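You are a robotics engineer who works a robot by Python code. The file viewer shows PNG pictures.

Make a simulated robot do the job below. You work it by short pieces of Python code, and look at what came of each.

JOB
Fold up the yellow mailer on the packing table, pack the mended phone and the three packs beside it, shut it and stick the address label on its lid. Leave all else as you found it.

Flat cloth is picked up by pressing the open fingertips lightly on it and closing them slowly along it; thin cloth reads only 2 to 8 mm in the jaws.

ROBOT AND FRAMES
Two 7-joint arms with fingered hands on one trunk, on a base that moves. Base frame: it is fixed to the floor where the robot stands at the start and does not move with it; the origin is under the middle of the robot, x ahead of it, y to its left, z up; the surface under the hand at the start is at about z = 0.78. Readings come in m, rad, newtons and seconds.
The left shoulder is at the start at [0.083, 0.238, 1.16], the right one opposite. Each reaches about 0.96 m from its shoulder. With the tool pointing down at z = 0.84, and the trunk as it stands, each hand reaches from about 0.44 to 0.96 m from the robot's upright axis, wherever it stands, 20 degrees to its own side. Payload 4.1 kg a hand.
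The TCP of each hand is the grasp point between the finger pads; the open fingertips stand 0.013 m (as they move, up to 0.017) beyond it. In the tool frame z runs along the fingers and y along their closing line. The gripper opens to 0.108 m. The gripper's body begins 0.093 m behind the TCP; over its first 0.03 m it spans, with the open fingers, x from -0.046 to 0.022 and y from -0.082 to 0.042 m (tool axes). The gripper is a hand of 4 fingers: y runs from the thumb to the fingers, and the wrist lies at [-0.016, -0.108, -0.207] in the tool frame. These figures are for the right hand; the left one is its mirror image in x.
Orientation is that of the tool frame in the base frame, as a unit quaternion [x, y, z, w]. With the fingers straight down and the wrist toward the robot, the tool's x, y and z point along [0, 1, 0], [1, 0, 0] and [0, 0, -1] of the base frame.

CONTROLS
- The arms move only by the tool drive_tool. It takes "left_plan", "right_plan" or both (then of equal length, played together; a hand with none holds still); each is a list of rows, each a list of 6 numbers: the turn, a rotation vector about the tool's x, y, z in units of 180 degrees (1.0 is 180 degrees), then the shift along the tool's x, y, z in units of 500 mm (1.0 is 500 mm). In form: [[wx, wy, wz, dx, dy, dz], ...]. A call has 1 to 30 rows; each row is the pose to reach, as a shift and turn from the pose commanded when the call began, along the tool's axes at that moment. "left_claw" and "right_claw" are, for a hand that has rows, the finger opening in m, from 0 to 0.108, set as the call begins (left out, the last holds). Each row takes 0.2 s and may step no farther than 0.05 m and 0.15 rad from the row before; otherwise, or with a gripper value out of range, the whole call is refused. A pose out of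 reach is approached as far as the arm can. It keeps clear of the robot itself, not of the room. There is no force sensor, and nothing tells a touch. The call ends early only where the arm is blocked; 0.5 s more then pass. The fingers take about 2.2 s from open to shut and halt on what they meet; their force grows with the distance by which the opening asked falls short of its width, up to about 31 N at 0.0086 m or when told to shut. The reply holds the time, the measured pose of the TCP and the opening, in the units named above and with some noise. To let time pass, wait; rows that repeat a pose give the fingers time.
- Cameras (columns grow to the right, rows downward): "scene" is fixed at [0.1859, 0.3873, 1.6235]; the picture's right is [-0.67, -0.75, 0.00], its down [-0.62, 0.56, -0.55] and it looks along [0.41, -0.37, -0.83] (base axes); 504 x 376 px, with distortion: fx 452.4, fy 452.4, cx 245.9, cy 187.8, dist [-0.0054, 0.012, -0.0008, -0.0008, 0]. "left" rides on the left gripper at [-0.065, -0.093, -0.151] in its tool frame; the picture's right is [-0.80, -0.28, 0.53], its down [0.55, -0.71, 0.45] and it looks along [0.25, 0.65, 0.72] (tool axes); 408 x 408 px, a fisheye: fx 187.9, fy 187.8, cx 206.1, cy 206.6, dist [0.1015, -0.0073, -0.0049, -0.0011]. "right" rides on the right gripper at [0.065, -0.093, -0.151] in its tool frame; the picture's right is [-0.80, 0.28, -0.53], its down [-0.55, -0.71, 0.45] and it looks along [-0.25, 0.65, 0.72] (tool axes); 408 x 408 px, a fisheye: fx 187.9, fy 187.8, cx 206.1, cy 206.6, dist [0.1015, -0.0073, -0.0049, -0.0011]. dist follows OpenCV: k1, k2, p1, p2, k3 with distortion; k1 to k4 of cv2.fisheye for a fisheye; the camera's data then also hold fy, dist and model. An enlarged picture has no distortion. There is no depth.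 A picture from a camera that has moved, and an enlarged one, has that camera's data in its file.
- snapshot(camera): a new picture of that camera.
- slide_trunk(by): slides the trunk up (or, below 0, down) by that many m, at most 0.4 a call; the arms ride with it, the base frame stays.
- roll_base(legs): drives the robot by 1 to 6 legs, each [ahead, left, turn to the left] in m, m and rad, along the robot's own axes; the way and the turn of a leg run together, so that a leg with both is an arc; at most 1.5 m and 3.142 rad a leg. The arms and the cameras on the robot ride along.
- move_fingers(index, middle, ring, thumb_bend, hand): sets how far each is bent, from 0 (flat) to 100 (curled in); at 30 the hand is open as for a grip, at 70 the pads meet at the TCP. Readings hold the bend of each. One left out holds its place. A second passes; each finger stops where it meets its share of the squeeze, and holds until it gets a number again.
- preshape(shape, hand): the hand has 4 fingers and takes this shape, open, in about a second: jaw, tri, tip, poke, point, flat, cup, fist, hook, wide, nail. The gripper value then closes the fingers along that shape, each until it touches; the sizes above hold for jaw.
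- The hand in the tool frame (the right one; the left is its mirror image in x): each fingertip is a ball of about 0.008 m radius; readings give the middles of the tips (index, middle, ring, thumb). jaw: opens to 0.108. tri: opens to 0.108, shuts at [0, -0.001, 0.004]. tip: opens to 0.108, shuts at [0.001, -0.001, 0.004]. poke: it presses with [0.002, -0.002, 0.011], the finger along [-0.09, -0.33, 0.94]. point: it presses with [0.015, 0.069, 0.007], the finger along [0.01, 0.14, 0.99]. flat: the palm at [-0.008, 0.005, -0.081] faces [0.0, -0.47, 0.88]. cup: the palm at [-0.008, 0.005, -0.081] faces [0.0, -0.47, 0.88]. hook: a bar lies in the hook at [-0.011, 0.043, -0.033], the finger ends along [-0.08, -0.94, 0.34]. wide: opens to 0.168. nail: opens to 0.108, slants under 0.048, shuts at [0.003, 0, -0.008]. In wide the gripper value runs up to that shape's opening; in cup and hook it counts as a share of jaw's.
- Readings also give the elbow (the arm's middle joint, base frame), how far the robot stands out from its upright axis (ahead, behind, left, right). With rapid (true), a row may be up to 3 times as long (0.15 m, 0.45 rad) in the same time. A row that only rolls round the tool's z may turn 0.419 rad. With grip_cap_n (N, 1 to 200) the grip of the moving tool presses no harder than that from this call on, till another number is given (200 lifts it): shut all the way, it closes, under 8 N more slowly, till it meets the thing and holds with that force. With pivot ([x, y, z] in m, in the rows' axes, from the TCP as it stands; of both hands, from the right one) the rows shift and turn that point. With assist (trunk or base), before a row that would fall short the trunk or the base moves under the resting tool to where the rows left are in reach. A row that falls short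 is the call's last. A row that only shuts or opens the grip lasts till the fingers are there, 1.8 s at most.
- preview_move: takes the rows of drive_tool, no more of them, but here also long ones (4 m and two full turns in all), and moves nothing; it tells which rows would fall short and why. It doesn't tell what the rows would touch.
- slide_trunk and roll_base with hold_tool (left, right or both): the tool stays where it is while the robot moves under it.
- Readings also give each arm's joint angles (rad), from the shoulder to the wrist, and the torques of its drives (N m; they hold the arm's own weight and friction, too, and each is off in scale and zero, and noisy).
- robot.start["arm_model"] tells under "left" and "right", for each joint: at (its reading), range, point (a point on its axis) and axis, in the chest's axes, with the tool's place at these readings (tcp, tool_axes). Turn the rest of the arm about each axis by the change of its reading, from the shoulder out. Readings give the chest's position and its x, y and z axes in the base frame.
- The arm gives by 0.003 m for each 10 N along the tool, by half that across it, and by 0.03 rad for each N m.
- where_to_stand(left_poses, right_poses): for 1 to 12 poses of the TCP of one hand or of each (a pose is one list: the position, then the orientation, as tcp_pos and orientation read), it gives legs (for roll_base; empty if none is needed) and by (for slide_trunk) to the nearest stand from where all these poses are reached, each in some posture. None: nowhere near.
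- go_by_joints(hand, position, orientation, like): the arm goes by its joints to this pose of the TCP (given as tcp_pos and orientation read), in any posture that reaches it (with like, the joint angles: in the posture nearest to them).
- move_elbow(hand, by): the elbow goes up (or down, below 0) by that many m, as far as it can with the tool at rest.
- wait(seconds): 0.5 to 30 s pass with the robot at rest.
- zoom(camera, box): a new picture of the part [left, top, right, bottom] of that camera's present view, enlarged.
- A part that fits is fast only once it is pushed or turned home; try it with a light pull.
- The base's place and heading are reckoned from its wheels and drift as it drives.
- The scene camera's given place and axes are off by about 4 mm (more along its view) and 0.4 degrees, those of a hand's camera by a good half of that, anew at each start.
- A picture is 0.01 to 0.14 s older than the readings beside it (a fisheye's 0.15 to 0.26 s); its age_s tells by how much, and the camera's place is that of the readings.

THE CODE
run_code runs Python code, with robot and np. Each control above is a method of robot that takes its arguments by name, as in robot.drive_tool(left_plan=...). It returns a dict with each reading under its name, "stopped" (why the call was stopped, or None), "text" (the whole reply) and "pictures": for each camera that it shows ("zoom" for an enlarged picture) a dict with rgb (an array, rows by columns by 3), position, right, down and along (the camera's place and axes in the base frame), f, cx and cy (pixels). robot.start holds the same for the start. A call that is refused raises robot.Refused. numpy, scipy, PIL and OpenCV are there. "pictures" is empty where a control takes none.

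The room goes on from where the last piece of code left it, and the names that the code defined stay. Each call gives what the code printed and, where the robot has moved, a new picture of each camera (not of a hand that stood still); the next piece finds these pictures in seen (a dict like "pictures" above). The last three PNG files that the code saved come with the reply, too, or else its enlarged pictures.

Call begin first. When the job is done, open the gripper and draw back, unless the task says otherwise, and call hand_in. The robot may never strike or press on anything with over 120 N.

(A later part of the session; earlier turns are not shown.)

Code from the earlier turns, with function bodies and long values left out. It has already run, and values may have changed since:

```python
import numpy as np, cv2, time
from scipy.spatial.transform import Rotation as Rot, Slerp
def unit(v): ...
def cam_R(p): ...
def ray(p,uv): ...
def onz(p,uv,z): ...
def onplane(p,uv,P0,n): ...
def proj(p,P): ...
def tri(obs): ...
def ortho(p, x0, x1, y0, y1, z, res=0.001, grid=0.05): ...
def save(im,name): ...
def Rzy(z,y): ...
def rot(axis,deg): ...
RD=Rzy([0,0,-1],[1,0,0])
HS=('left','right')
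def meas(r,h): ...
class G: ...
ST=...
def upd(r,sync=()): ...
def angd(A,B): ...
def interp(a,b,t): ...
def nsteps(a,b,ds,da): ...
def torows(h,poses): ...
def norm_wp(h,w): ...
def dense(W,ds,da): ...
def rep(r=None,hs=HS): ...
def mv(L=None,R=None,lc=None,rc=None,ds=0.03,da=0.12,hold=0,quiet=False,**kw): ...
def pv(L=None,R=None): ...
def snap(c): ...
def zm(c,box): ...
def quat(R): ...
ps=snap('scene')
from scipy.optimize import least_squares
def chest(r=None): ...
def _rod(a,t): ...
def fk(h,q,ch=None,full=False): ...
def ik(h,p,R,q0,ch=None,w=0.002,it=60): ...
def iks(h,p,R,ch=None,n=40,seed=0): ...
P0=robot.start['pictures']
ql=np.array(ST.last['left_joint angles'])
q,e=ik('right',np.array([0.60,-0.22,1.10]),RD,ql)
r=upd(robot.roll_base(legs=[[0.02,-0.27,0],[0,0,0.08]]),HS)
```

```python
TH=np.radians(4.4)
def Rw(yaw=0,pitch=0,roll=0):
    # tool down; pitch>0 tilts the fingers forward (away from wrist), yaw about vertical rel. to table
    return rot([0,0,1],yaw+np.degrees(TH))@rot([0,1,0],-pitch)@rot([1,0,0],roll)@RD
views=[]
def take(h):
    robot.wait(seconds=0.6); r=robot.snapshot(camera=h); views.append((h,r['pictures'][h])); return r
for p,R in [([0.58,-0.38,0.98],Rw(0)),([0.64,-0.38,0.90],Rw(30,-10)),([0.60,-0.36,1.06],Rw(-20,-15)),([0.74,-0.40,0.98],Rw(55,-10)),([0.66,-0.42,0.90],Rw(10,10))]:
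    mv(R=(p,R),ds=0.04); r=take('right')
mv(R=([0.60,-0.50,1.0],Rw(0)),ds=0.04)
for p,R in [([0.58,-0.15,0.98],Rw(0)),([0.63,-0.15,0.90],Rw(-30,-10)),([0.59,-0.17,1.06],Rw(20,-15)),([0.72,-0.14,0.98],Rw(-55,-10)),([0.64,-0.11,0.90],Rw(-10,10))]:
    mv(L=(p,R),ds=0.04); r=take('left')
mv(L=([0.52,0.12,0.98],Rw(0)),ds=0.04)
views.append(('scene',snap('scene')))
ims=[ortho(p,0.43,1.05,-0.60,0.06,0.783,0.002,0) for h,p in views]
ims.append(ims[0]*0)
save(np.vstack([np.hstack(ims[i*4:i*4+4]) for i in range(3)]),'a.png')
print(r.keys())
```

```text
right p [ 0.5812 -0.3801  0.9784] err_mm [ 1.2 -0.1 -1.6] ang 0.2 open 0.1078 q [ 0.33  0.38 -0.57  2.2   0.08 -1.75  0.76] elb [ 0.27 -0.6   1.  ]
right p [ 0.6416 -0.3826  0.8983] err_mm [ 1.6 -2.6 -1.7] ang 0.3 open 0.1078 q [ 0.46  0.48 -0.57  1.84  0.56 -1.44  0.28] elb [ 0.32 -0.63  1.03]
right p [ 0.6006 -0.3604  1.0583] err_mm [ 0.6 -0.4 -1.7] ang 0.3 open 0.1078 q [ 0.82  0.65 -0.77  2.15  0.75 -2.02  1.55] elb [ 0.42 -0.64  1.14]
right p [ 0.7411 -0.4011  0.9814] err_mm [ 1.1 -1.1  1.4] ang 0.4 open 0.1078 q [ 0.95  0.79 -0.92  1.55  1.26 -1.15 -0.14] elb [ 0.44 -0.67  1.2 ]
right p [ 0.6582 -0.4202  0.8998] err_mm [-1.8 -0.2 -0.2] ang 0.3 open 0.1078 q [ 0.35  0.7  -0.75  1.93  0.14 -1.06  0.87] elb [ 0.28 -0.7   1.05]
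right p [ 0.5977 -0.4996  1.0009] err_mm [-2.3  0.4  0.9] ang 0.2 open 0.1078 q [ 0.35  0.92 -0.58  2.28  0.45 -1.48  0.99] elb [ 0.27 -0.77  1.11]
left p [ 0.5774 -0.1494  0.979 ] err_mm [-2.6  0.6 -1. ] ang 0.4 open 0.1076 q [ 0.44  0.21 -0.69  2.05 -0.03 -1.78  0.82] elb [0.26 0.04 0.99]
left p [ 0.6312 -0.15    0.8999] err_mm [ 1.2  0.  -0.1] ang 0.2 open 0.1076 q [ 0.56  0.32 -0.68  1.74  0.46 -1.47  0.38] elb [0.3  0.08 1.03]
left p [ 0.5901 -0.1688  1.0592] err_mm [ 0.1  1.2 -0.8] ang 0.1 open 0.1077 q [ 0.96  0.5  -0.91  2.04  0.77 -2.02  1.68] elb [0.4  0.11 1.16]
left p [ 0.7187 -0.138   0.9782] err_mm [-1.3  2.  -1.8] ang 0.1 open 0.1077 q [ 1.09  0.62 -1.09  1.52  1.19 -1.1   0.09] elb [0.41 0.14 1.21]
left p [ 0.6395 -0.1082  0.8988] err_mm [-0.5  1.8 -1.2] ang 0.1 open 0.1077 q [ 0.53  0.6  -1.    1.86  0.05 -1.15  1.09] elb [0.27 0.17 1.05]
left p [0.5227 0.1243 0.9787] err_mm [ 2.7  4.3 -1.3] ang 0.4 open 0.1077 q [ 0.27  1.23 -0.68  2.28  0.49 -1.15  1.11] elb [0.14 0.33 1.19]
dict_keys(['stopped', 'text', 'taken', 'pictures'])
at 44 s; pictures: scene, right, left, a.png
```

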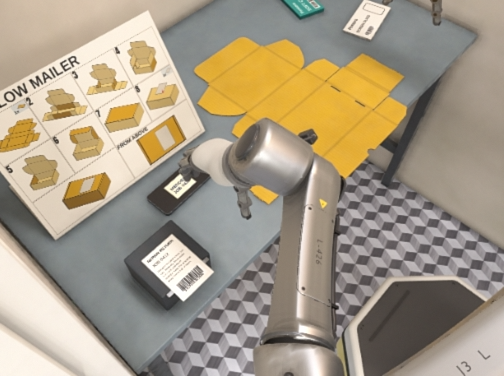

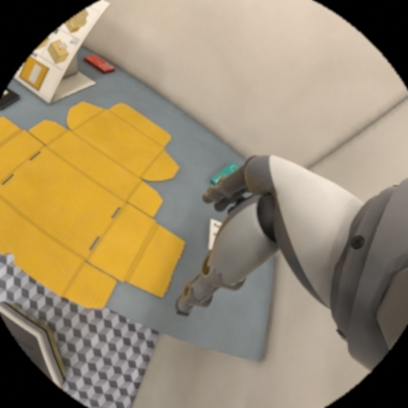

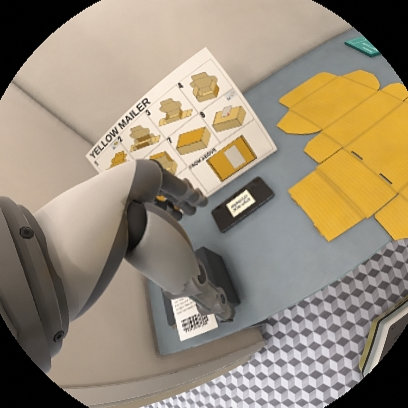

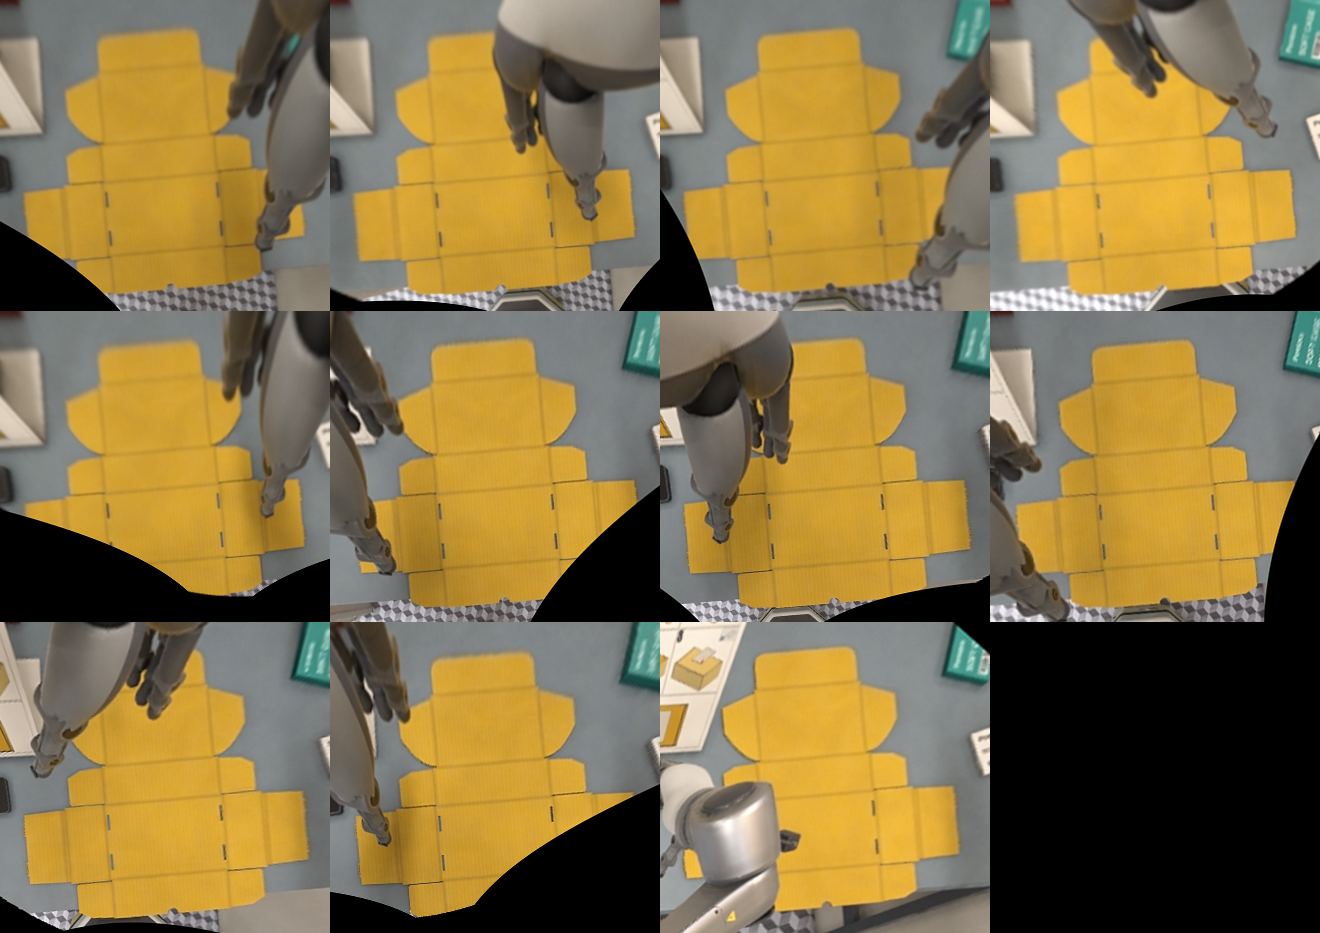

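```python
r=upd(robot.move_elbow(hand='left',by=-0.14)); r=upd(robot.move_elbow(hand='right',by=-0.1)); rep(); print(r['stands out'])
views=[v for v in views if v[0]!='scene']+[('scene',P0['scene']),('scene',ps)]
def feat(im):
    im=im.astype(np.float32); y=(im[...,0]-im[...,2])/(im.sum(2)/3+20)
    return y
Z0=0.783; X0,X1,Y0,Y1,RES=0.43,1.05,-0.60,0.06,0.001
O=[ortho(p,X0,X1,Y0,Y1,Z0,RES,0) for h,p in views]
ref=O[8].copy()
# features: corners of the yellow mask in two reference views
F=[cv2.GaussianBlur(feat(o),(0,0),2.0) for o in O]
refi=7
pts=[]
for ri in (8,7):
    m=cv2.goodFeaturesToTrack(F[ri],60,0.03,18,blockSize=11).reshape(-1,2)
    for c in m:
        if all(np.linalg.norm(c-q)>18 for _,q in pts): pts.append((ri,c))
obs=[]; W=14; SR=14
vis=O[7].copy()
for k,(ri,c) in enumerate(pts):
    x,y=int(c[0]),int(c[1])
    if min(x,y)<W+SR or x>O[0].shape[1]-W-SR-1 or y>O[0].shape[0]-W-SR-1: continue
    T=F[ri][y-W:y+W+1,x-W:x+W+1]; oo=[]
    for j,f in enumerate(F):
        S_=f[y-W-SR:y+W+SR+1,x-W-SR:x+W+SR+1]; M=cv2.matchTemplate(S_,T,cv2.TM_CCOEFF_NORMED)
        _,mx,_,(a,b)=cv2.minMaxLoc(M)
        if mx>0.93 and 0<a<2*SR and 0<b<2*SR:
            da=0.5*(M[b,a-1]-M[b,a+1])/(M[b,a-1]-2*M[b,a]+M[b,a+1]); db=0.5*(M[b-1,a]-M[b+1,a])/(M[b-1,a]-2*M[b,a]+M[b+1,a])
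            P=np.array([X1-(y+b+db-SR)*RES,Y1-(x+a+da-SR)*RES,Z0]); oo.append((j,proj(views[j][1],P)[0],P))
    if len(oo)>=6: obs.append(oo); cv2.circle(vis,(x,y),4,(255,0,0),1)
print(len(obs),sum(map(len,obs))); save(vis,'a.png')
def corr(p,c):
    q=dict(p); R=cam_R(p); q['position']=np.array(p['position'])+R.T@c[:3]
    R2=Rot.from_rotvec(c[3:]).as_matrix()@R; q['right'],q['down'],q['along']=R2; return q
CI={'left':0,'right':1,'scene':2}
RY=[[(j,ray(views[j][1],uv)[0]@cam_R(views[j][1]).T) for j,uv,_ in oo] for oo in obs]
def resid(x,out=False):
    C=x[:18].reshape(3,6); z=x[18]; V=[corr(p,C[CI[h]]) for h,p in views]; Rs=[cam_R(v) for v in V]; res=[]; Ps=[]
    for oo in RY:
        P=[]
        for j,d in oo:
            v=d@Rs[j]; o=V[j]['position']; P.append((o+v*(z-o[2])/v[2])[:2])
        P=np.array(P); m=np.median(P,0)*0+P.mean(0); res.append((P-m).ravel()/0.001); Ps.append(m)
    if out: return np.concatenate(res),Ps
    pr=np.r_[C[0,:3]/0.002,C[0,3:]/0.004,C[1,:3]/0.002,C[1,3:]/0.004,C[2,:3]/0.006,C[2,3:]/0.008]
    return np.r_[np.concatenate(res),pr*2]
x0=np.r_[np.zeros(18),0.783]
print('before',resid(x0,True)[0].std())
sol=least_squares(resid,x0,loss='soft_l1',x_scale=0.001); print('after',resid(sol.x,True)[0].std(),np.median(np.abs(resid(sol.x,True)[0]))); print(sol.x[:18].reshape(3,6),sol.x[18])
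```

```text
left p [0.5223 0.1246 0.9784] err_mm [ 2.3  4.6 -1.6] ang 0.4 open 0.1077 q [ 0.12  0.8  -0.28  2.26  0.46 -1.45  0.68] elb [0.12 0.25 1.06]
right p [ 0.5976 -0.498   1.0021] err_mm [-2.4  2.   2.1] ang 0.3 open 0.1078 q [ 0.26  0.52 -0.27  2.24  0.3  -1.7   0.58] elb [ 0.25 -0.66  1.01]
[0.64, 0.289, 0.591, 0.49]
42 371
before 4.0336779349017435
after 1.9922130262193651 0.5958014535205614
[[-0.0003 -0.0009  0.008  -0.0034 -0.0012  0.0015]
 [ 0.0034  0.0006  0.0007  0.0043 -0.0035  0.0004]
 [ 0.0166 -0.0036  0.0115 -0.0015  0.0018 -0.0024]] 0.7837137468992668
at 47 s; pictures: scene, a.png
```

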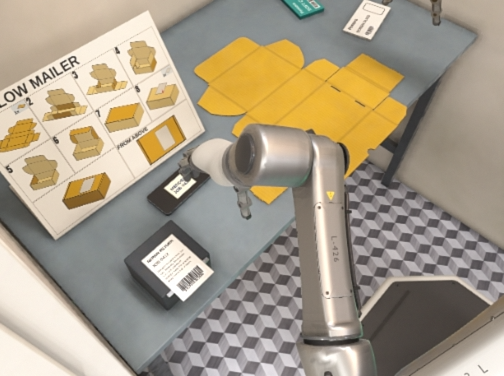

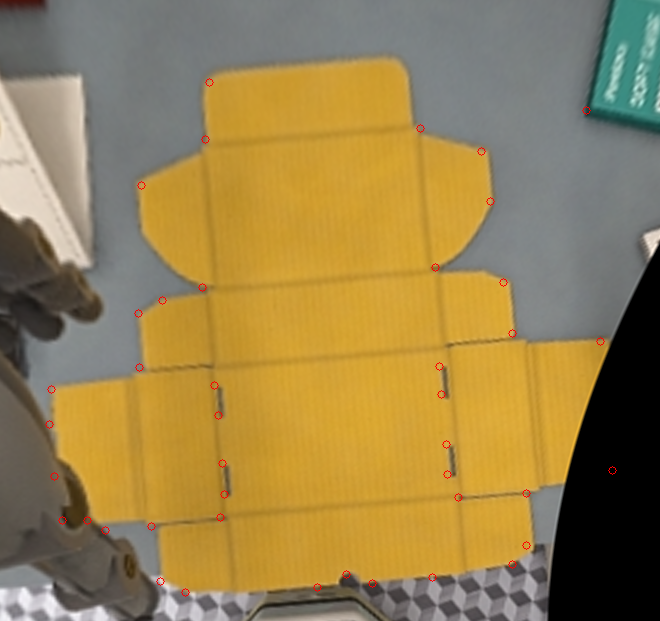

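```python
for itn in range(2):
    res,Ps=resid(sol.x,True); res=res.reshape(-1,2); k=0; new=[]
    for oo in RY:
        rr=res[k:k+len(oo)]; k+=len(oo); rr=rr-np.median(rr,0); e=np.linalg.norm(rr,axis=1)
        keep=[o for o,ee in zip(oo,e) if ee<2.5]
        if len(keep)>=6 and len(keep)>=0.7*len(oo): new.append(keep)
    RY=new
    sol=least_squares(resid,sol.x,loss='soft_l1',x_scale=0.001); print(len(RY),sum(map(len,RY)),'after',resid(sol.x,True)[0].std()); print(sol.x[:18].reshape(3,6),sol.x[18])
cov=np.linalg.inv(sol.jac.T@sol.jac); print(np.sqrt(np.diag(cov)))
CAL={h:sol.x[:18].reshape(3,6)[i].copy() for h,i in CI.items()}
src=r'''
def snap(c):
    r=robot.snapshot(camera=c); return corr(r['pictures'][c],CAL[c])
def corr_zoom(z,p0,c):
    # p0: uncorrected parent picture
    R0=cam_R(p0); p1=corr(p0,c); D=R0.T@cam_R(p1); q=dict(z)
    q['position']=np.array(z['position'])+p1['position']-np.array(p0['position'])
    q['right'],q['down'],q['along']=cam_R(z)@D; return q
def zm(c,box):
    p0=robot.snapshot(camera=c)['pictures'][c]
    z=robot.zoom(camera=c,box=[int(round(b)) for b in box])['pictures']['zoom']; return corr_zoom(z,p0,CAL[c])
def zat(c,P,half):
    p0=robot.snapshot(camera=c)['pictures'][c]; u,v=proj(corr(p0,CAL[c]),P)[0]; H,W=p0['rgb'].shape[:2]
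    hw=half*(W/H); u=min(max(u,hw),W-hw); v=min(max(v,half),H-half)
    z=robot.zoom(camera=c,box=[int(round(b)) for b in (u-hw,v-half,u+hw,v+half)])['pictures']['zoom']; return corr_zoom(z,p0,CAL[c])
def cur(c): return corr(seen[c],CAL[c])
def orthoF(p,O,ang,u0,u1,v0,v1,z,res=0.001,grid=0.05):
    # top view in a frame with origin O (xy) turned by ang (rad)
    q=dict(p); Rz=rot([0,0,1],-np.degrees(ang)); q['position']=Rz@(np.array(p['position'])-np.r_[O[:2],0])
    for k in ('right','down','along'): q[k]=Rz@np.array(p[k])
    return ortho(q,u0,u1,v0,v1,z,res,grid)
'''
open('h4.py','w').write(src); exec(src)
V=[corr(p,CAL[h]) for h,p in views]
O0=np.array([0.622,-0.272])
ims=[orthoF(V[i],O0,TH,-0.18,0.40,-0.31,0.31,sol.x[18],0.0006,0).astype(float) for i in (2,3,5,6,7,8,9,0,4)]
yel=np.array([feat(i) for i in ims]); ims=np.array(ims)
med=np.median(ims,0)
save(orthoF(V[8],O0,TH,-0.18,0.40,-0.31,0.31,sol.x[18],0.0006,0.02),'a.png')
```

```text
38 325 after 0.7482831089501649
[[-0.0003 -0.001   0.0078 -0.0027 -0.001   0.0011]
 [ 0.0036  0.001   0.0008  0.0037 -0.0029 -0.0001]
 [ 0.0028 -0.0018  0.0068 -0.0026 -0.0109 -0.0005]] 0.783357142567711
38 324 after 0.7442386392151007
[[-0.0004 -0.0009  0.0077 -0.0027 -0.0009  0.0012]
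 [ 0.0035  0.0011  0.0006  0.0036 -0.0032  0.    ]
 [ 0.0028 -0.0017  0.0064 -0.0025 -0.0108 -0.0005]] 0.7832922681625737
[0.0005 0.0006 0.0006 0.0012 0.001  0.0012 0.0006 0.0006 0.0006 0.0012 0.0012 0.0011 0.0035 0.0026 0.0027 0.0026 0.0033 0.0018 0.0005]
at 47 s; pictures: a.png
```

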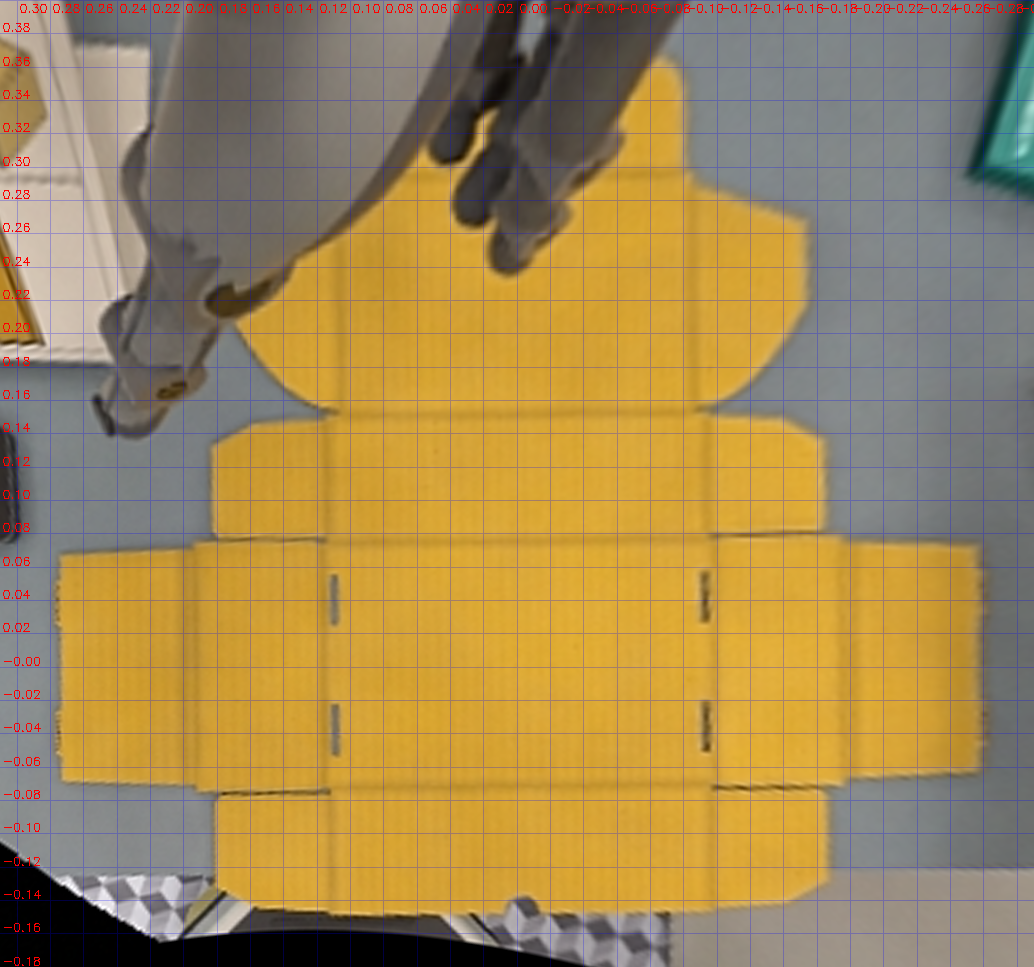

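```python
TH=np.radians(4.9); BO=np.array([0.6226,-0.2539,0.78])
def B(u,v,z=0.0): return BO+rot([0,0,1],np.degrees(TH))@np.array([u,v,z])
def toB(P): return (np.array(P)-BO)@rot([0,0,1],np.degrees(TH))
def BR(): return rot([0,0,1],np.degrees(TH))
# right hand in view of the left camera, seen from its side
mv(L=(B(-0.05,0.25,0.14),Rw(-25,25)),R=(B(0.0,-0.08,0.20),Rw(0)),ds=0.04)
out=[]
for sh in ['jaw','poke','point','flat','hook','fist','nail','tip','cup']:
    r=upd(robot.preshape(shape=sh,hand='right')); robot.wait(seconds=0.5); r=upd(robot.wait(seconds=0.5))
    print(sh,r['right_opening'],r['right_bend'],r['right_fingertips'])
    p,R=meas(r,'right'); z=zat('left',p+R@np.array([0,0.02,-0.06]),62); out.append((sh,z,p,R,np.array(r['right_fingertips'])))
ims=[]
for sh,z,p,R,ft in out:
    im=np.ascontiguousarray(z['rgb']).copy(); cv2.putText(im,sh,(5,20),0,0.7,(255,0,0),2)
    for uv in proj(z,p+ft@R.T): cv2.circle(im,tuple(map(int,uv)),2,(0,255,0),-1)
    cv2.circle(im,tuple(map(int,proj(z,p)[0])),3,(255,0,0),-1); ims.append(im)
save(np.vstack([np.hstack(ims[i*3:i*3+3]) for i in range(3)]),'a.png')
```

```text
left p [ 0.5533 -0.0067  0.9217] err_mm [1.9 2.4 1.7] ang 0.1 open 0.1077 q [-0.03  0.62 -0.47  2.14  0.2  -0.73  0.38] elb [0.07 0.19 1.01]
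right p [ 0.6288 -0.3347  0.9793] err_mm [-0.6 -1.1 -0.7] ang 0.2 open 0.1078 q [ 0.45  0.26 -0.56  2.    0.06 -1.7   0.73] elb [ 0.31 -0.55  1.  ]
jaw 0.1078 [30.0, 30.0, 30.0, 30.0] [[0.0086, 0.0612, 0.0039], [-0.011, 0.0627, 0.0041], [-0.0278, 0.0614, -0.0003], [-0.0068, -0.0608, 0.0027]]
poke 0.0001 [71.0, 93.0, 95.0, 100.0] [[0.0028, 0.0002, 0.0033], [-0.0094, -0.0035, -0.0509], [-0.0272, -0.0068, -0.0596], [0.0063, -0.0038, -0.0432]]
point 0.0001 [28.0, 98.0, 100.0, 99.0] [[0.0146, 0.0679, -0.0002], [-0.0116, -0.0084, -0.0574], [-0.027, -0.0094, -0.0678], [0.0108, 0.0347, -0.0297]]
flat 0.1037 [0.0, 0.0, 0.0, 70.0] [[0.0127, 0.1047, -0.0266], [-0.0121, 0.1141, -0.021], [-0.0346, 0.1051, -0.0261], [0.0145, 0.0537, -0.0308]]
hook 0.0399 [41.0, 52.0, 57.0, 77.0] [[0.0088, 0.052, -0.0118], [-0.0116, 0.0393, -0.0113], [-0.0298, 0.0339, -0.0172], [0.0127, 0.0461, -0.0227]]
fist 0.0 [74.0, 99.0, 100.0, 90.0] [[0.0078, 0.0152, -0.0171], [-0.0109, -0.0077, -0.0615], [-0.0265, -0.0102, -0.0679], [0.0091, 0.0207, -0.0298]]
nail 0.1039 [31.0, 93.0, 95.0, 31.0] [[-0.0007, 0.0587, 0.0036], [-0.0101, -0.004, -0.0507], [-0.0269, -0.0081, -0.0601], [-0.0074, -0.0607, 0.002]]
tip 0.1039 [31.0, 93.0, 95.0, 31.0] [[-0.0007, 0.0587, 0.0036], [-0.0101, -0.004, -0.0507], [-0.0269, -0.0081, -0.0601], [-0.0074, -0.0607, 0.002]]
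cup 0.06 [0.0, 0.0, 0.0, 33.0] [[0.0208, 0.107, -0.0315], [-0.01, 0.1185, -0.0261], [-0.0411, 0.1093, -0.0314], [0.01, 0.0376, -0.0149]]
at 68 s; pictures: scene, right, left, a.png
```

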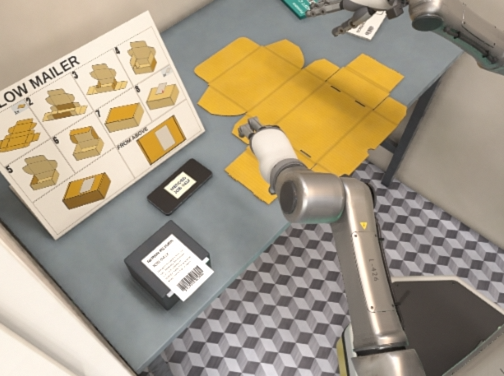

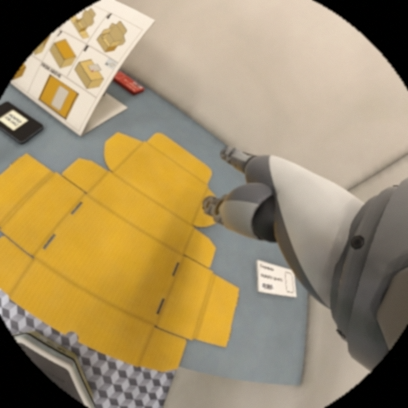

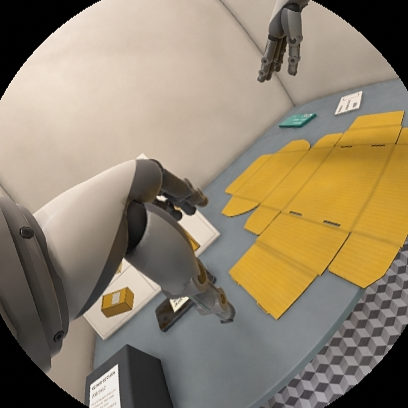

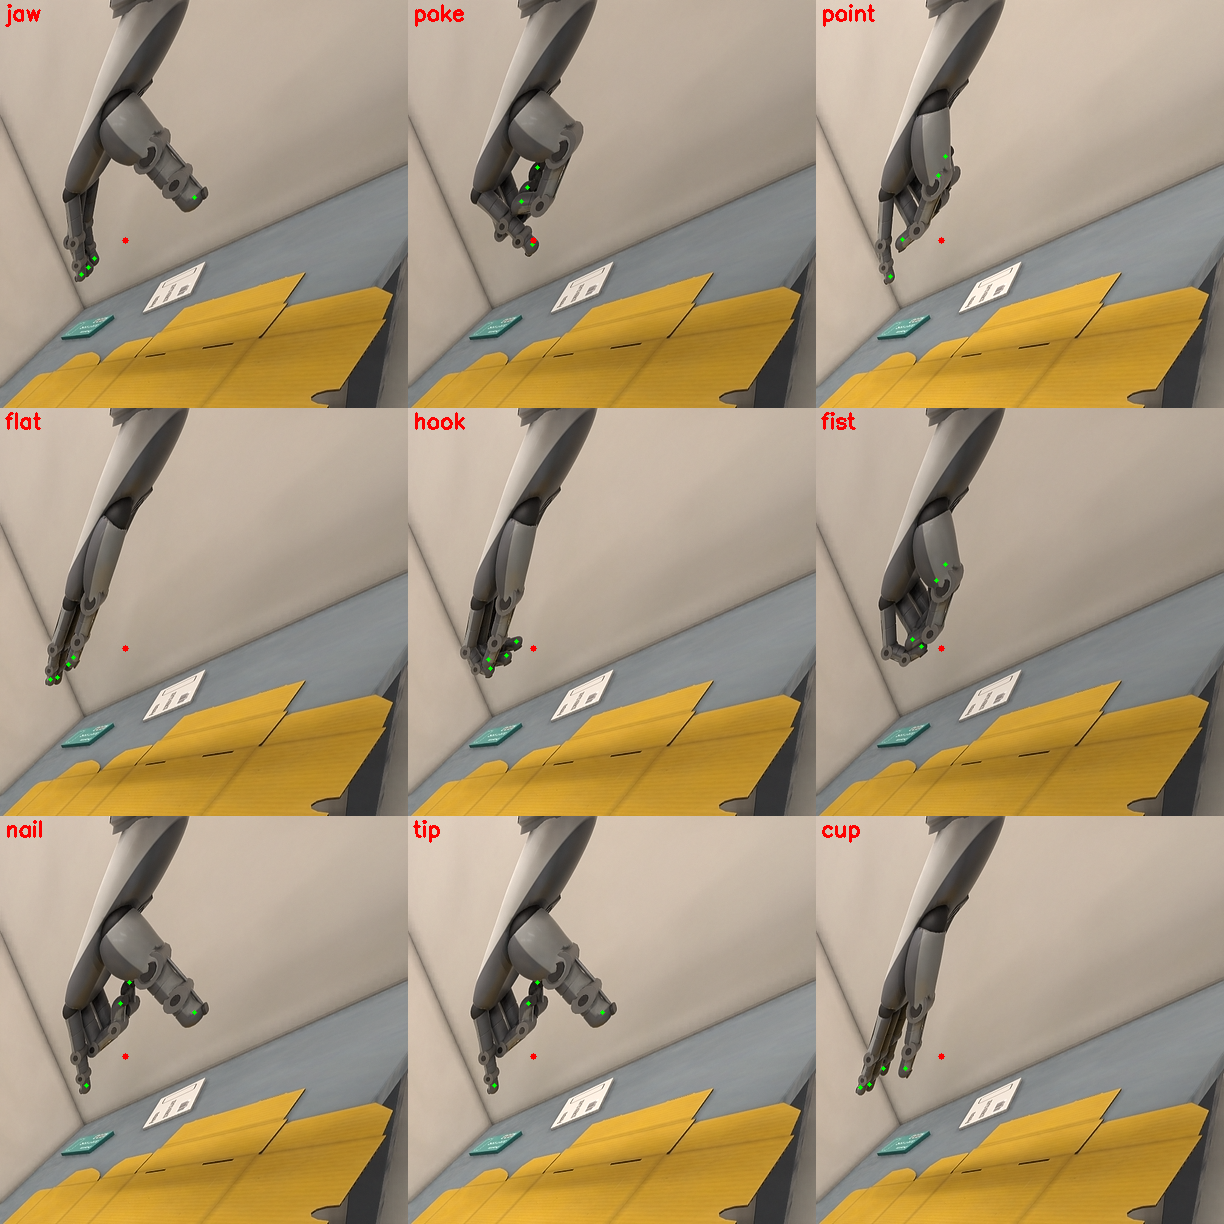

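```python
src=r'''
def planeview(p,O,ex,ey,xr,yr,res=0.0005,grid=0.02):
    # image right=ex, up=ey
    xs=np.arange(xr[0],xr[1],res); ys=np.arange(yr[1],yr[0],-res); X,Y=np.meshgrid(xs,ys)
    P=np.array(O)+X.reshape(-1,1)*np.array(ex)+Y.reshape(-1,1)*np.array(ey)
    uv=proj(p,P).astype(np.float32).reshape(len(ys),len(xs),2)
    im=cv2.remap(np.ascontiguousarray(p['rgb']).astype(np.uint8),uv[...,0],uv[...,1],cv2.INTER_CUBIC); ov=im.copy()
    if grid:
        for g in np.arange(np.ceil(xr[0]/grid)*grid,xr[1],grid):
            c=int(round((g-xr[0])/res)); cv2.line(ov,(c,0),(c,im.shape[0]),(0,0,255),1)
        for g in np.arange(np.ceil(yr[0]/grid)*grid,yr[1],grid):
            r=int(round((yr[1]-g)/res)); cv2.line(ov,(0,r),(im.shape[1],r),(0,0,255),1)
        im=cv2.addWeighted(im,0.75,ov,0.25,0)
        for g in np.arange(np.ceil(xr[0]/grid)*grid,xr[1],grid): cv2.putText(im,'%d'%round(g*1000),(int((g-xr[0])/res)+1,10),0,0.33,(255,0,0),1)
        for g in np.arange(np.ceil(yr[0]/grid)*grid,yr[1],grid): cv2.putText(im,'%d'%round(g*1000),(1,int((yr[1]-g)/res)-1),0,0.33,(255,0,0),1)
    return im
def tips(h,r=None):
    r=r or ST.last; p,R=meas(r,h); return p+np.array(r[h+'_fingertips'])@R.T
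def tile(ims,n):
    H=max(i.shape[0] for i in ims); W=max(i.shape[1] for i in ims)
    ims=[np.pad(i,((0,H-i.shape[0]),(0,W-i.shape[1]),(0,0))) for i in ims]
    while len(ims)%n: ims.append(ims[0]*0)
    return np.vstack([np.hstack(ims[i:i+n]) for i in range(0,len(ims),n)])
'''
open('h5.py','w').write(src); exec(src)
def prof(lbl):
    r=upd(robot.wait(seconds=0.6)); p,R=meas(r,'right'); z=zat('left',p+R@np.array([0,0.02,-0.05]),50)
    im=planeview(z,p+R@[0.008,0,0],R[:,1],-R[:,2],(-0.09,0.13),(-0.03,0.16),0.0005); cv2.putText(im,lbl,(250,40),0,0.6,(255,0,0),2); return im
ims=[]
upd(robot.preshape(shape='jaw',hand='right')); ims.append(prof('jaw'))
for o in (0.06,0.03,0.0):
    r=mv(rc=o,quiet=True); im=prof('jaw %.2f'%o); print(o,ST.last['right_bend'],ST.last['right_fingertips'])
    if o!=0.06: ims.append(im)
upd(robot.preshape(shape='nail',hand='right'))
for o in (0.05,0.03,0.015,0.0):
    r=mv(rc=o,quiet=True); im=prof('nail %.3f'%o); print(o,ST.last['right_bend'],ST.last['right_fingertips'])
    if o in (0.03,0.0): ims.append(im)
upd(robot.preshape(shape='poke',hand='right')); robot.wait(seconds=1); ims.append(prof('poke'))
upd(robot.preshape(shape='jaw',hand='right'))
for b in (0,15,30,45,60,70,85,100):
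    r=upd(robot.move_fingers(index=b,middle=b,ring=b,thumb_bend=0,hand='right')); r=upd(robot.wait(seconds=0.6)); print(b,r['right_bend'],r['right_fingertips'])
    if b in(15,70): ims.append(prof('f%d t0'%b))
r=upd(robot.move_fingers(index=20,middle=20,ring=20,hand='right'))
for b in (15,45,70,85,100):
    r=upd(robot.move_fingers(thumb_bend=b,hand='right')); r=upd(robot.wait(seconds=0.6)); print(b,r['right_bend'],r['right_fingertips'])
ims.append(prof('f20 t100'))
save(tile(ims,3),'a.png')
```

```text
0.06 [47.0, 47.0, 48.0, 48.0] [[0.0081, 0.0374, 0.0055], [-0.0095, 0.0378, 0.0049], [-0.0277, 0.0379, 0.0001], [-0.0038, -0.0376, 0.0031]]
0.03 [59.0, 59.0, 59.0, 59.0] [[0.0072, 0.0227, 0.004], [-0.0091, 0.0228, 0.0046], [-0.0269, 0.0231, 0.0008], [-0.001, -0.0236, 0.0021]]
0.0 [70.0, 72.0, 71.0, 72.0] [[0.0115, 0.006, 0.0029], [-0.0091, 0.0002, 0.0027], [-0.0266, 0.0053, -0.0013], [0.0028, 0.0002, 0.0002]]
0.05 [56.0, 93.0, 95.0, 27.0] [[-0.0006, 0.0328, -0.0068], [-0.009, -0.0042, -0.0512], [-0.0275, -0.0078, -0.0601], [-0.0021, -0.0328, -0.0079]]
0.03 [67.0, 93.0, 95.0, 29.0] [[0.0007, 0.0225, -0.0082], [-0.009, -0.0042, -0.0512], [-0.0275, -0.0078, -0.0601], [0.0007, -0.0238, -0.0084]]
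0.015 [71.0, 93.0, 95.0, 29.0] [[0.0019, 0.0141, -0.0072], [-0.009, -0.0042, -0.0512], [-0.0275, -0.0078, -0.0601], [0.0008, -0.0165, -0.0083]]
0.0 [74.0, 98.0, 100.0, 78.0] [[0.0041, 0.0051, -0.0081], [-0.0091, -0.0038, -0.0597], [-0.0273, -0.006, -0.068], [0.0026, -0.0035, -0.0096]]
0 [0.0, 0.0, 0.0, 2.0] [[0.0131, 0.1046, -0.0262], [-0.0117, 0.1156, -0.0219], [-0.0345, 0.1049, -0.0265], [-0.0096, -0.0825, -0.0096]]
15 [14.0, 15.0, 15.0, 2.0] [[0.0101, 0.0848, -0.008], [-0.0114, 0.0907, -0.0025], [-0.03, 0.0866, -0.0089], [-0.0096, -0.0825, -0.0096]]
30 [31.0, 30.0, 30.0, 0.0] [[0.0079, 0.0608, 0.0039], [-0.0106, 0.062, 0.0038], [-0.0274, 0.0615, 0.0001], [-0.0096, -0.0825, -0.0096]]
45 [45.0, 45.0, 45.0, 0.0] [[0.008, 0.0412, 0.0036], [-0.0097, 0.0424, 0.0052], [-0.0277, 0.042, -0.0003], [-0.0096, -0.0825, -0.0096]]
60 [60.0, 60.0, 60.0, 0.0] [[0.0088, 0.0208, 0.0037], [-0.0089, 0.0215, 0.0046], [-0.0279, 0.0217, 0.0012], [-0.0096, -0.0825, -0.0096]]
70 [70.0, 69.0, 70.0, 0.0] [[0.0084, 0.0082, 0.0041], [-0.0104, 0.008, 0.0046], [-0.028, 0.008, 0.0008], [-0.0096, -0.0825, -0.0096]]
85 [82.0, 85.0, 84.0, 0.0] [[0.0044, -0.0155, -0.0204], [-0.0102, -0.0151, -0.0303], [-0.0268, -0.0169, -0.0314], [-0.0096, -0.0825, -0.0096]]
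100 [95.0, 100.0, 100.0, 0.0] [[0.005, -0.0137, -0.0538], [-0.0098, -0.0081, -0.0617], [-0.027, -0.0109, -0.0673], [-0.0096, -0.0825, -0.0096]]
15 [40.0, 29.0, 35.0, 11.0] [[0.0084, 0.051, -0.0006], [-0.0109, 0.0643, 0.0003], [-0.0291, 0.0558, -0.0043], [-0.0093, -0.0733, -0.0036]]
45 [20.0, 20.0, 20.0, 33.0] [[0.0096, 0.0766, -0.003], [-0.0105, 0.0812, 0.0013], [-0.0292, 0.0775, -0.005], [-0.0044, -0.0413, 0.0031]]
70 [20.0, 20.0, 20.0, 73.0] [[0.0098, 0.0762, -0.0028], [-0.0105, 0.0812, 0.0013], [-0.0292, 0.0775, -0.005], [0.001, -0.0078, 0.0032]]
85 [20.0, 20.0, 20.0, 83.0] [[0.0098, 0.0762, -0.0028], [-0.0105, 0.0812, 0.0013], [-0.0292, 0.0775, -0.005], [0.007, 0.0198, -0.0111]]
100 [20.0, 20.0, 20.0, 100.0] [[0.0098, 0.0762, -0.0028], [-0.0105, 0.0812, 0.0013], [-0.0292, 0.0775, -0.005], [0.0121, 0.0387, -0.0368]]
at 115 s; pictures: scene, right, a.png
```

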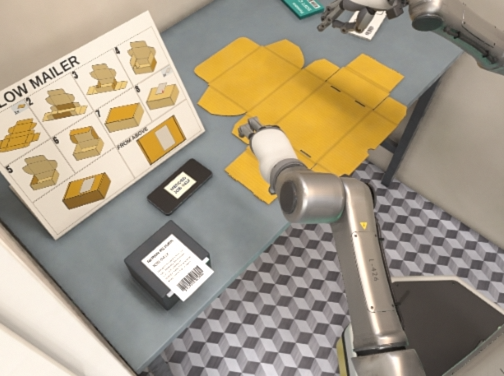

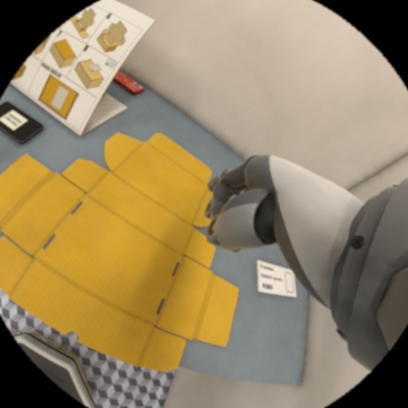

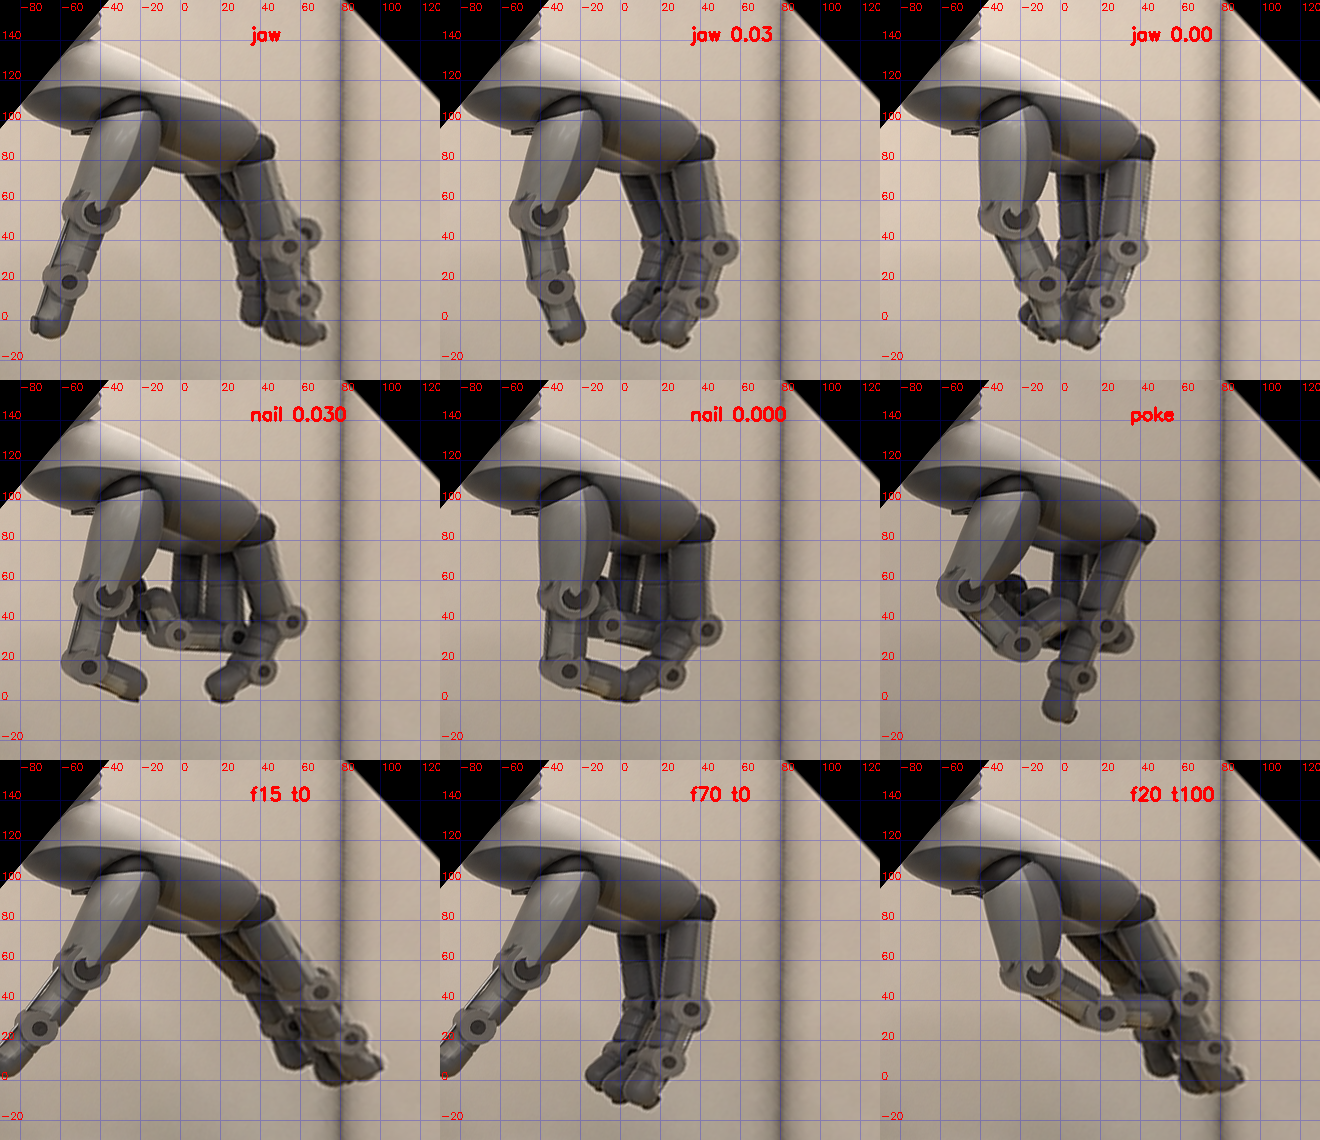

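```python
src=r'''
def sync(*hs):
    r=upd(robot.wait(seconds=0.5))
    for h in hs: ST.cmd[h]=meas(r,h)
def settle(h,n=1):
    for i in range(n):
        tgt=ST.cmd[h]; ST.cmd[h]=meas(ST.last,h); mv(**{h[0].upper():tgt},quiet=True,hold=1)
def wallgap(r=None):
    r=r or ST.last; out={}
    for h in HS:
        e=toB(r[h+'_elbow']); out[h]=round(float((0.685-e[1]) if h=='left' else (e[1]+0.605))-0.08,3)
    return out
def tipsB(h): return np.round(toB(tips(h))*1000,1)
def st(h):
    p,R=meas(ST.last,h); print(h,'tcpB',np.round(toB(p)*1000,1),'err',np.round(((p-ST.cmd[h][0])@BR())*1000,1),'ang',round(np.degrees(angd(R,ST.cmd[h][1])),1),'tips',tipsB(h).tolist(),'bend',ST.last[h+'_bend'],'op',ST.last[h+'_opening'])
def shape(h,s,w=0.8):
    upd(robot.preshape(shape=s,hand=h))
    if w: upd(robot.wait(seconds=max(w,0.5)))
def fing(h,i=None,m=None,r=None,t=None,w=0.5):
    a={k:v for k,v in zip(('index','middle','ring','thumb_bend'),(i,m,r,t)) if v is not None}
    upd(robot.move_fingers(hand=h,**a))
    if w: upd(robot.wait(seconds=max(w,0.5)))
'''
open('h6.py','w').write(src); exec(src)
print(toB([0.4514,0.4245,0.78]),toB([0.37,-0.88,0]))
shape('right','flat')
mv(R=(B(-0.12,-0.20,0.16),Rw(30,10)))
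mv(L=[(B(-0.02,0.16,0.12),Rw(-60,5)),(B(0.015,0.10,0.03),Rw(-70))]); settle('left'); print(wallgap())
for z in np.arange(0.022,0.008,-0.002):
    mv(L=(B(0.015,0.10,z),None),quiet=True,hold=1); st('left'); print(ST.last['left_joint torques'])
```

```text
[-0.1126  0.6905  0.    ] [-0.3052 -0.6022 -0.78  ]
right p [ 0.5212 -0.4639  0.9367] err_mm [ 1.1 -0.5 -3.3] ang 0.4 open 0.1036 q [-0.05  0.71 -0.38  2.35  0.48 -1.1   0.25] elb [ 0.14 -0.74  1.03]
left p [ 0.6302 -0.1513  0.8098] err_mm [ 1.2  1.7 -0.2] ang 0.3 open 0.1077 q [ 0.71  0.57 -1.05  1.55  1.08 -0.82 -0.31] elb [0.33 0.16 1.09]
{'left': 0.175, 'right': 0.085}
left tcpB [ 13.8 100.5  21.9] err [-1.2  0.5 -0.1] ang 0.4 tips [[26.3, 40.4, 17.3], [44.6, 45.8, 17.6], [61.0, 51.2, 21.9], [-0.7, 160.4, 19.7]] bend [30.0, 30.0, 30.0, 30.0] op 0.1077
[29.18, 5.67, 7.88, 3.51, -0.77, 0.44, -0.04]
left tcpB [ 13.2 102.2  19. ] err [-1.8  2.2 -1. ] ang 0.4 tips [[25.6, 42.1, 14.4], [43.9, 47.6, 14.7], [60.4, 53.0, 19.0], [-1.3, 162.2, 16.8]] bend [30.0, 30.0, 30.0, 30.0] op 0.1077
[27.82, 5.84, 7.45, 3.87, -0.82, 0.5, -0.1]
left tcpB [ 14.1 100.8  17. ] err [-0.9  0.8 -1. ] ang 0.4 tips [[26.5, 40.6, 12.4], [44.8, 46.1, 12.7], [61.3, 51.5, 17.0], [-0.4, 160.7, 14.8]] bend [30.0, 30.0, 30.0, 30.0] op 0.1077
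[27.81, 5.84, 7.9, 4.2, -0.74, 0.56, -0.04]
left tcpB [ 14.4 100.3  16.5] err [-0.6  0.3  0.5] ang 0.3 tips [[27.1, 40.2, 12.0], [45.4, 45.8, 12.3], [61.8, 51.3, 16.6], [-0.3, 160.2, 14.2]] bend [30.0, 30.0, 30.0, 30.0] op 0.1074
[26.89, 6.23, 6.82, 3.2, -0.77, 0.34, 0.02]
left tcpB [ 13.9 100.   16. ] err [-1.1 -0.   2. ] ang 0.2 tips [[26.6, 39.9, 11.9], [44.5, 46.5, 11.6], [61.3, 50.9, 16.6], [-0.9, 159.9, 13.3]] bend [30.0, 30.0, 30.0, 30.0] op 0.1071
[24.64, 5.67, 5.73, 2.55, -0.7, -0.01, 0.01]
left tcpB [ 13.7 100.2  14.3] err [-1.3  0.2  2.3] ang 0.5 tips [[26.2, 40.0, 10.6], [43.5, 45.2, 11.9], [60.9, 50.9, 15.2], [-0.8, 160.1, 11.2]] bend [30.0, 30.0, 30.0, 30.0] op 0.1071
[22.38, 5.33, 4.27, 2.19, -0.59, -0.22, -0.07]
left tcpB [12.9 99.8 14.6] err [-2.1 -0.2  4.6] ang 0.9 tips [[25.5, 39.6, 11.4], [42.8, 45.9, 11.4], [60.2, 50.6, 16.0], [-1.7, 159.6, 11.0]] bend [30.0, 30.0, 30.0, 30.0] op 0.1069
[19.12, 3.86, 2.63, 1.43, -0.53, -0.56, -0.08]
at 127 s; pictures: scene, right, left
```

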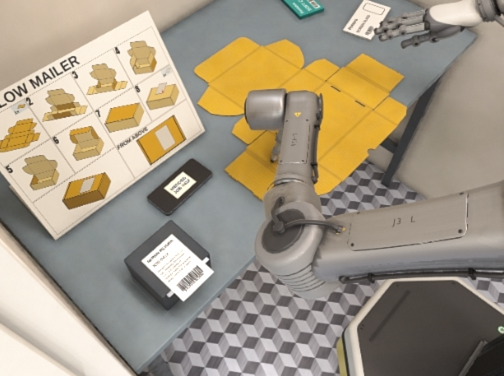

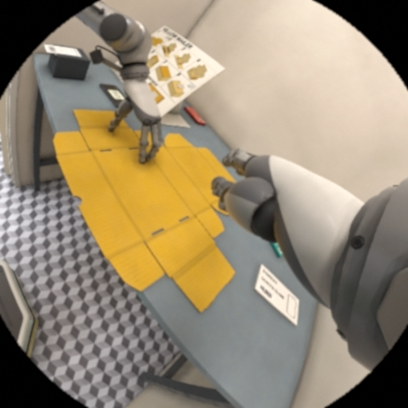

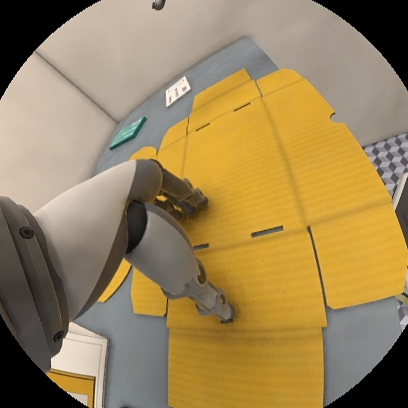

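```python
mv(L=(B(0.015,0.10,0.0115),None),quiet=True)
def tp(P,R,off): return (np.array(P)-R@np.array(off),R)
FM=np.array([-0.0121,0.1141,-0.021])
R1=Rw(30,30)
w=[tp(B(-0.20,-0.08,0.08),Rw(30,20),FM),tp(B(-0.175,-0.045,-0.016),R1,FM)]
pv(R=w)
mv(R=w); settle('right'); st('right'); print(wallgap())
mv(R=tp(B(-0.142,-0.04,-0.015),R1,FM),ds=0.01); st('right')
z=zat('right',B(-0.14,-0.04,0),60); save(z['rgb'],'a.png')
```

```text
every row is in reach
right fingertips at the last pose, as now bent (base frame): [[0.43, -0.3, 0.762], [0.454, -0.314, 0.763], [0.458, -0.339, 0.762], [0.391, -0.326, 0.739]]
right p [ 0.3719 -0.3551  0.6881] err_mm [-0.8 -0.8 -0.7] ang 0.4 open 0.1036 q [-0.48  0.29 -0.6   1.7   0.08  0.02 -0.1 ] elb [-0.05 -0.59  0.99]
right tcpB [-256.6  -79.3  -91.2] err [ 0.9 -0.6  0. ] ang 0.2 tips [[-196.4, -29.6, -16.9], [-173.3, -45.2, -15.5], [-171.9, -70.9, -16.9], [-236.7, -52.3, -39.0]] bend [0.0, 0.0, 0.0, 70.0] op 0.1036
{'left': 0.176, 'right': 0.25}
right p [ 0.4056 -0.3486  0.6882] err_mm [ 0.4 -2.1 -1.6] ang 0.3 open 0.1036 q [-0.41  0.27 -0.6   1.66  0.09  0.   -0.09] elb [-0.02 -0.59  0.97]
right tcpB [-224.3  -75.8  -91.8] err [ 0.2 -2.1 -1.6] ang 0.3 tips [[-164.5, -26.1, -17.2], [-141.4, -41.7, -15.7], [-140.0, -66.4, -17.1], [-204.7, -48.8, -39.5]] bend [0.0, 0.0, 0.0, 70.0] op 0.1036
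at 133 s; pictures: scene, right, a.png
```

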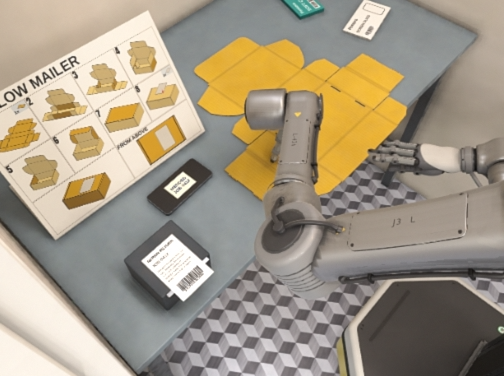

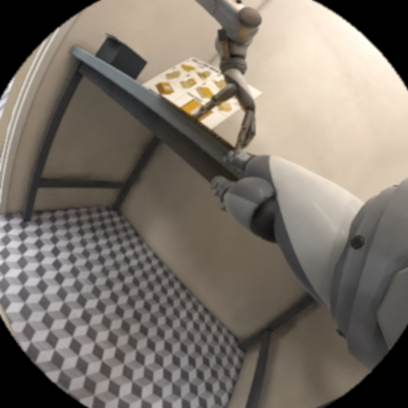

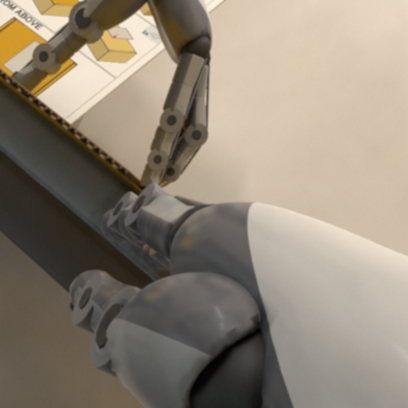

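```python
def arcF(phi,rho,v,off=0.0095):
    f=np.radians(phi); return B(-0.073-rho*np.cos(f)-off*np.sin(f),v,0.0015+rho*np.sin(f)-off*np.cos(f))
def wF(phi): 
    rho=np.interp(phi,[0,20,60,140],[0.069,0.067,0.058,0.058]); pit=np.interp(phi,[0,20,90,140],[30,30,12,5])
    return tp(arcF(phi,rho,-0.04),Rw(30,pit),FM)
mv(R=[wF(p) for p in range(0,91,6)]); st('right'); st('left')
def side(c='left',v=-0.114,ur=(-0.17,0.10),zr=(-0.02,0.12),res=0.0005,half=60,uc=None):
    z=zat(c,B(np.mean(ur) if uc is None else uc,v,np.mean(zr)),half); return planeview(z,B(0,v,0),BR()[:,0],[0,0,1],ur,zr,res)
a=snap('left'); 
mv(R=tp(B(-0.17,-0.05,0.07),Rw(30,12),FM)); upd(robot.wait(seconds=1))
b=snap('left')
save(tile([a['rgb'],b['rgb']],2),'a.png')
```

```text
right p [ 0.4515 -0.3532  0.7938] err_mm [ 2.6 -1.  -1.4] ang 0.3 open 0.1036 q [-0.28  0.29 -0.57  2.08  0.07 -0.83  0.04] elb [ 0.03 -0.59  0.96]
right tcpB [-179.   -84.3   13.8] err [ 2.5 -1.2 -1.4] ang 0.3 tips [[-102.1, -25.1, 60.6], [-78.0, -39.3, 61.4], [-76.0, -66.0, 63.3], [-146.4, -50.0, 54.0]] bend [0.0, 0.0, 0.0, 70.0] op 0.1036
left tcpB [14.9 99.3 15.4] err [-0.1 -0.7  3.9] ang 1.0 tips [[28.9, 38.0, 12.2], [44.5, 43.6, 12.1], [62.6, 50.5, 16.8], [1.3, 156.5, 12.4]] bend [30.0, 29.0, 30.0, 34.0] op 0.1037
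right p [ 0.3637 -0.3669  0.8043] err_mm [ 1.1  2.8 -1.4] ang 0.6 open 0.1036 q [-0.51  0.33 -0.62  2.22 -0.03 -0.76  0.02] elb [-0.06 -0.6   1.  ]
at 139 s; pictures: scene, right, a.png
```

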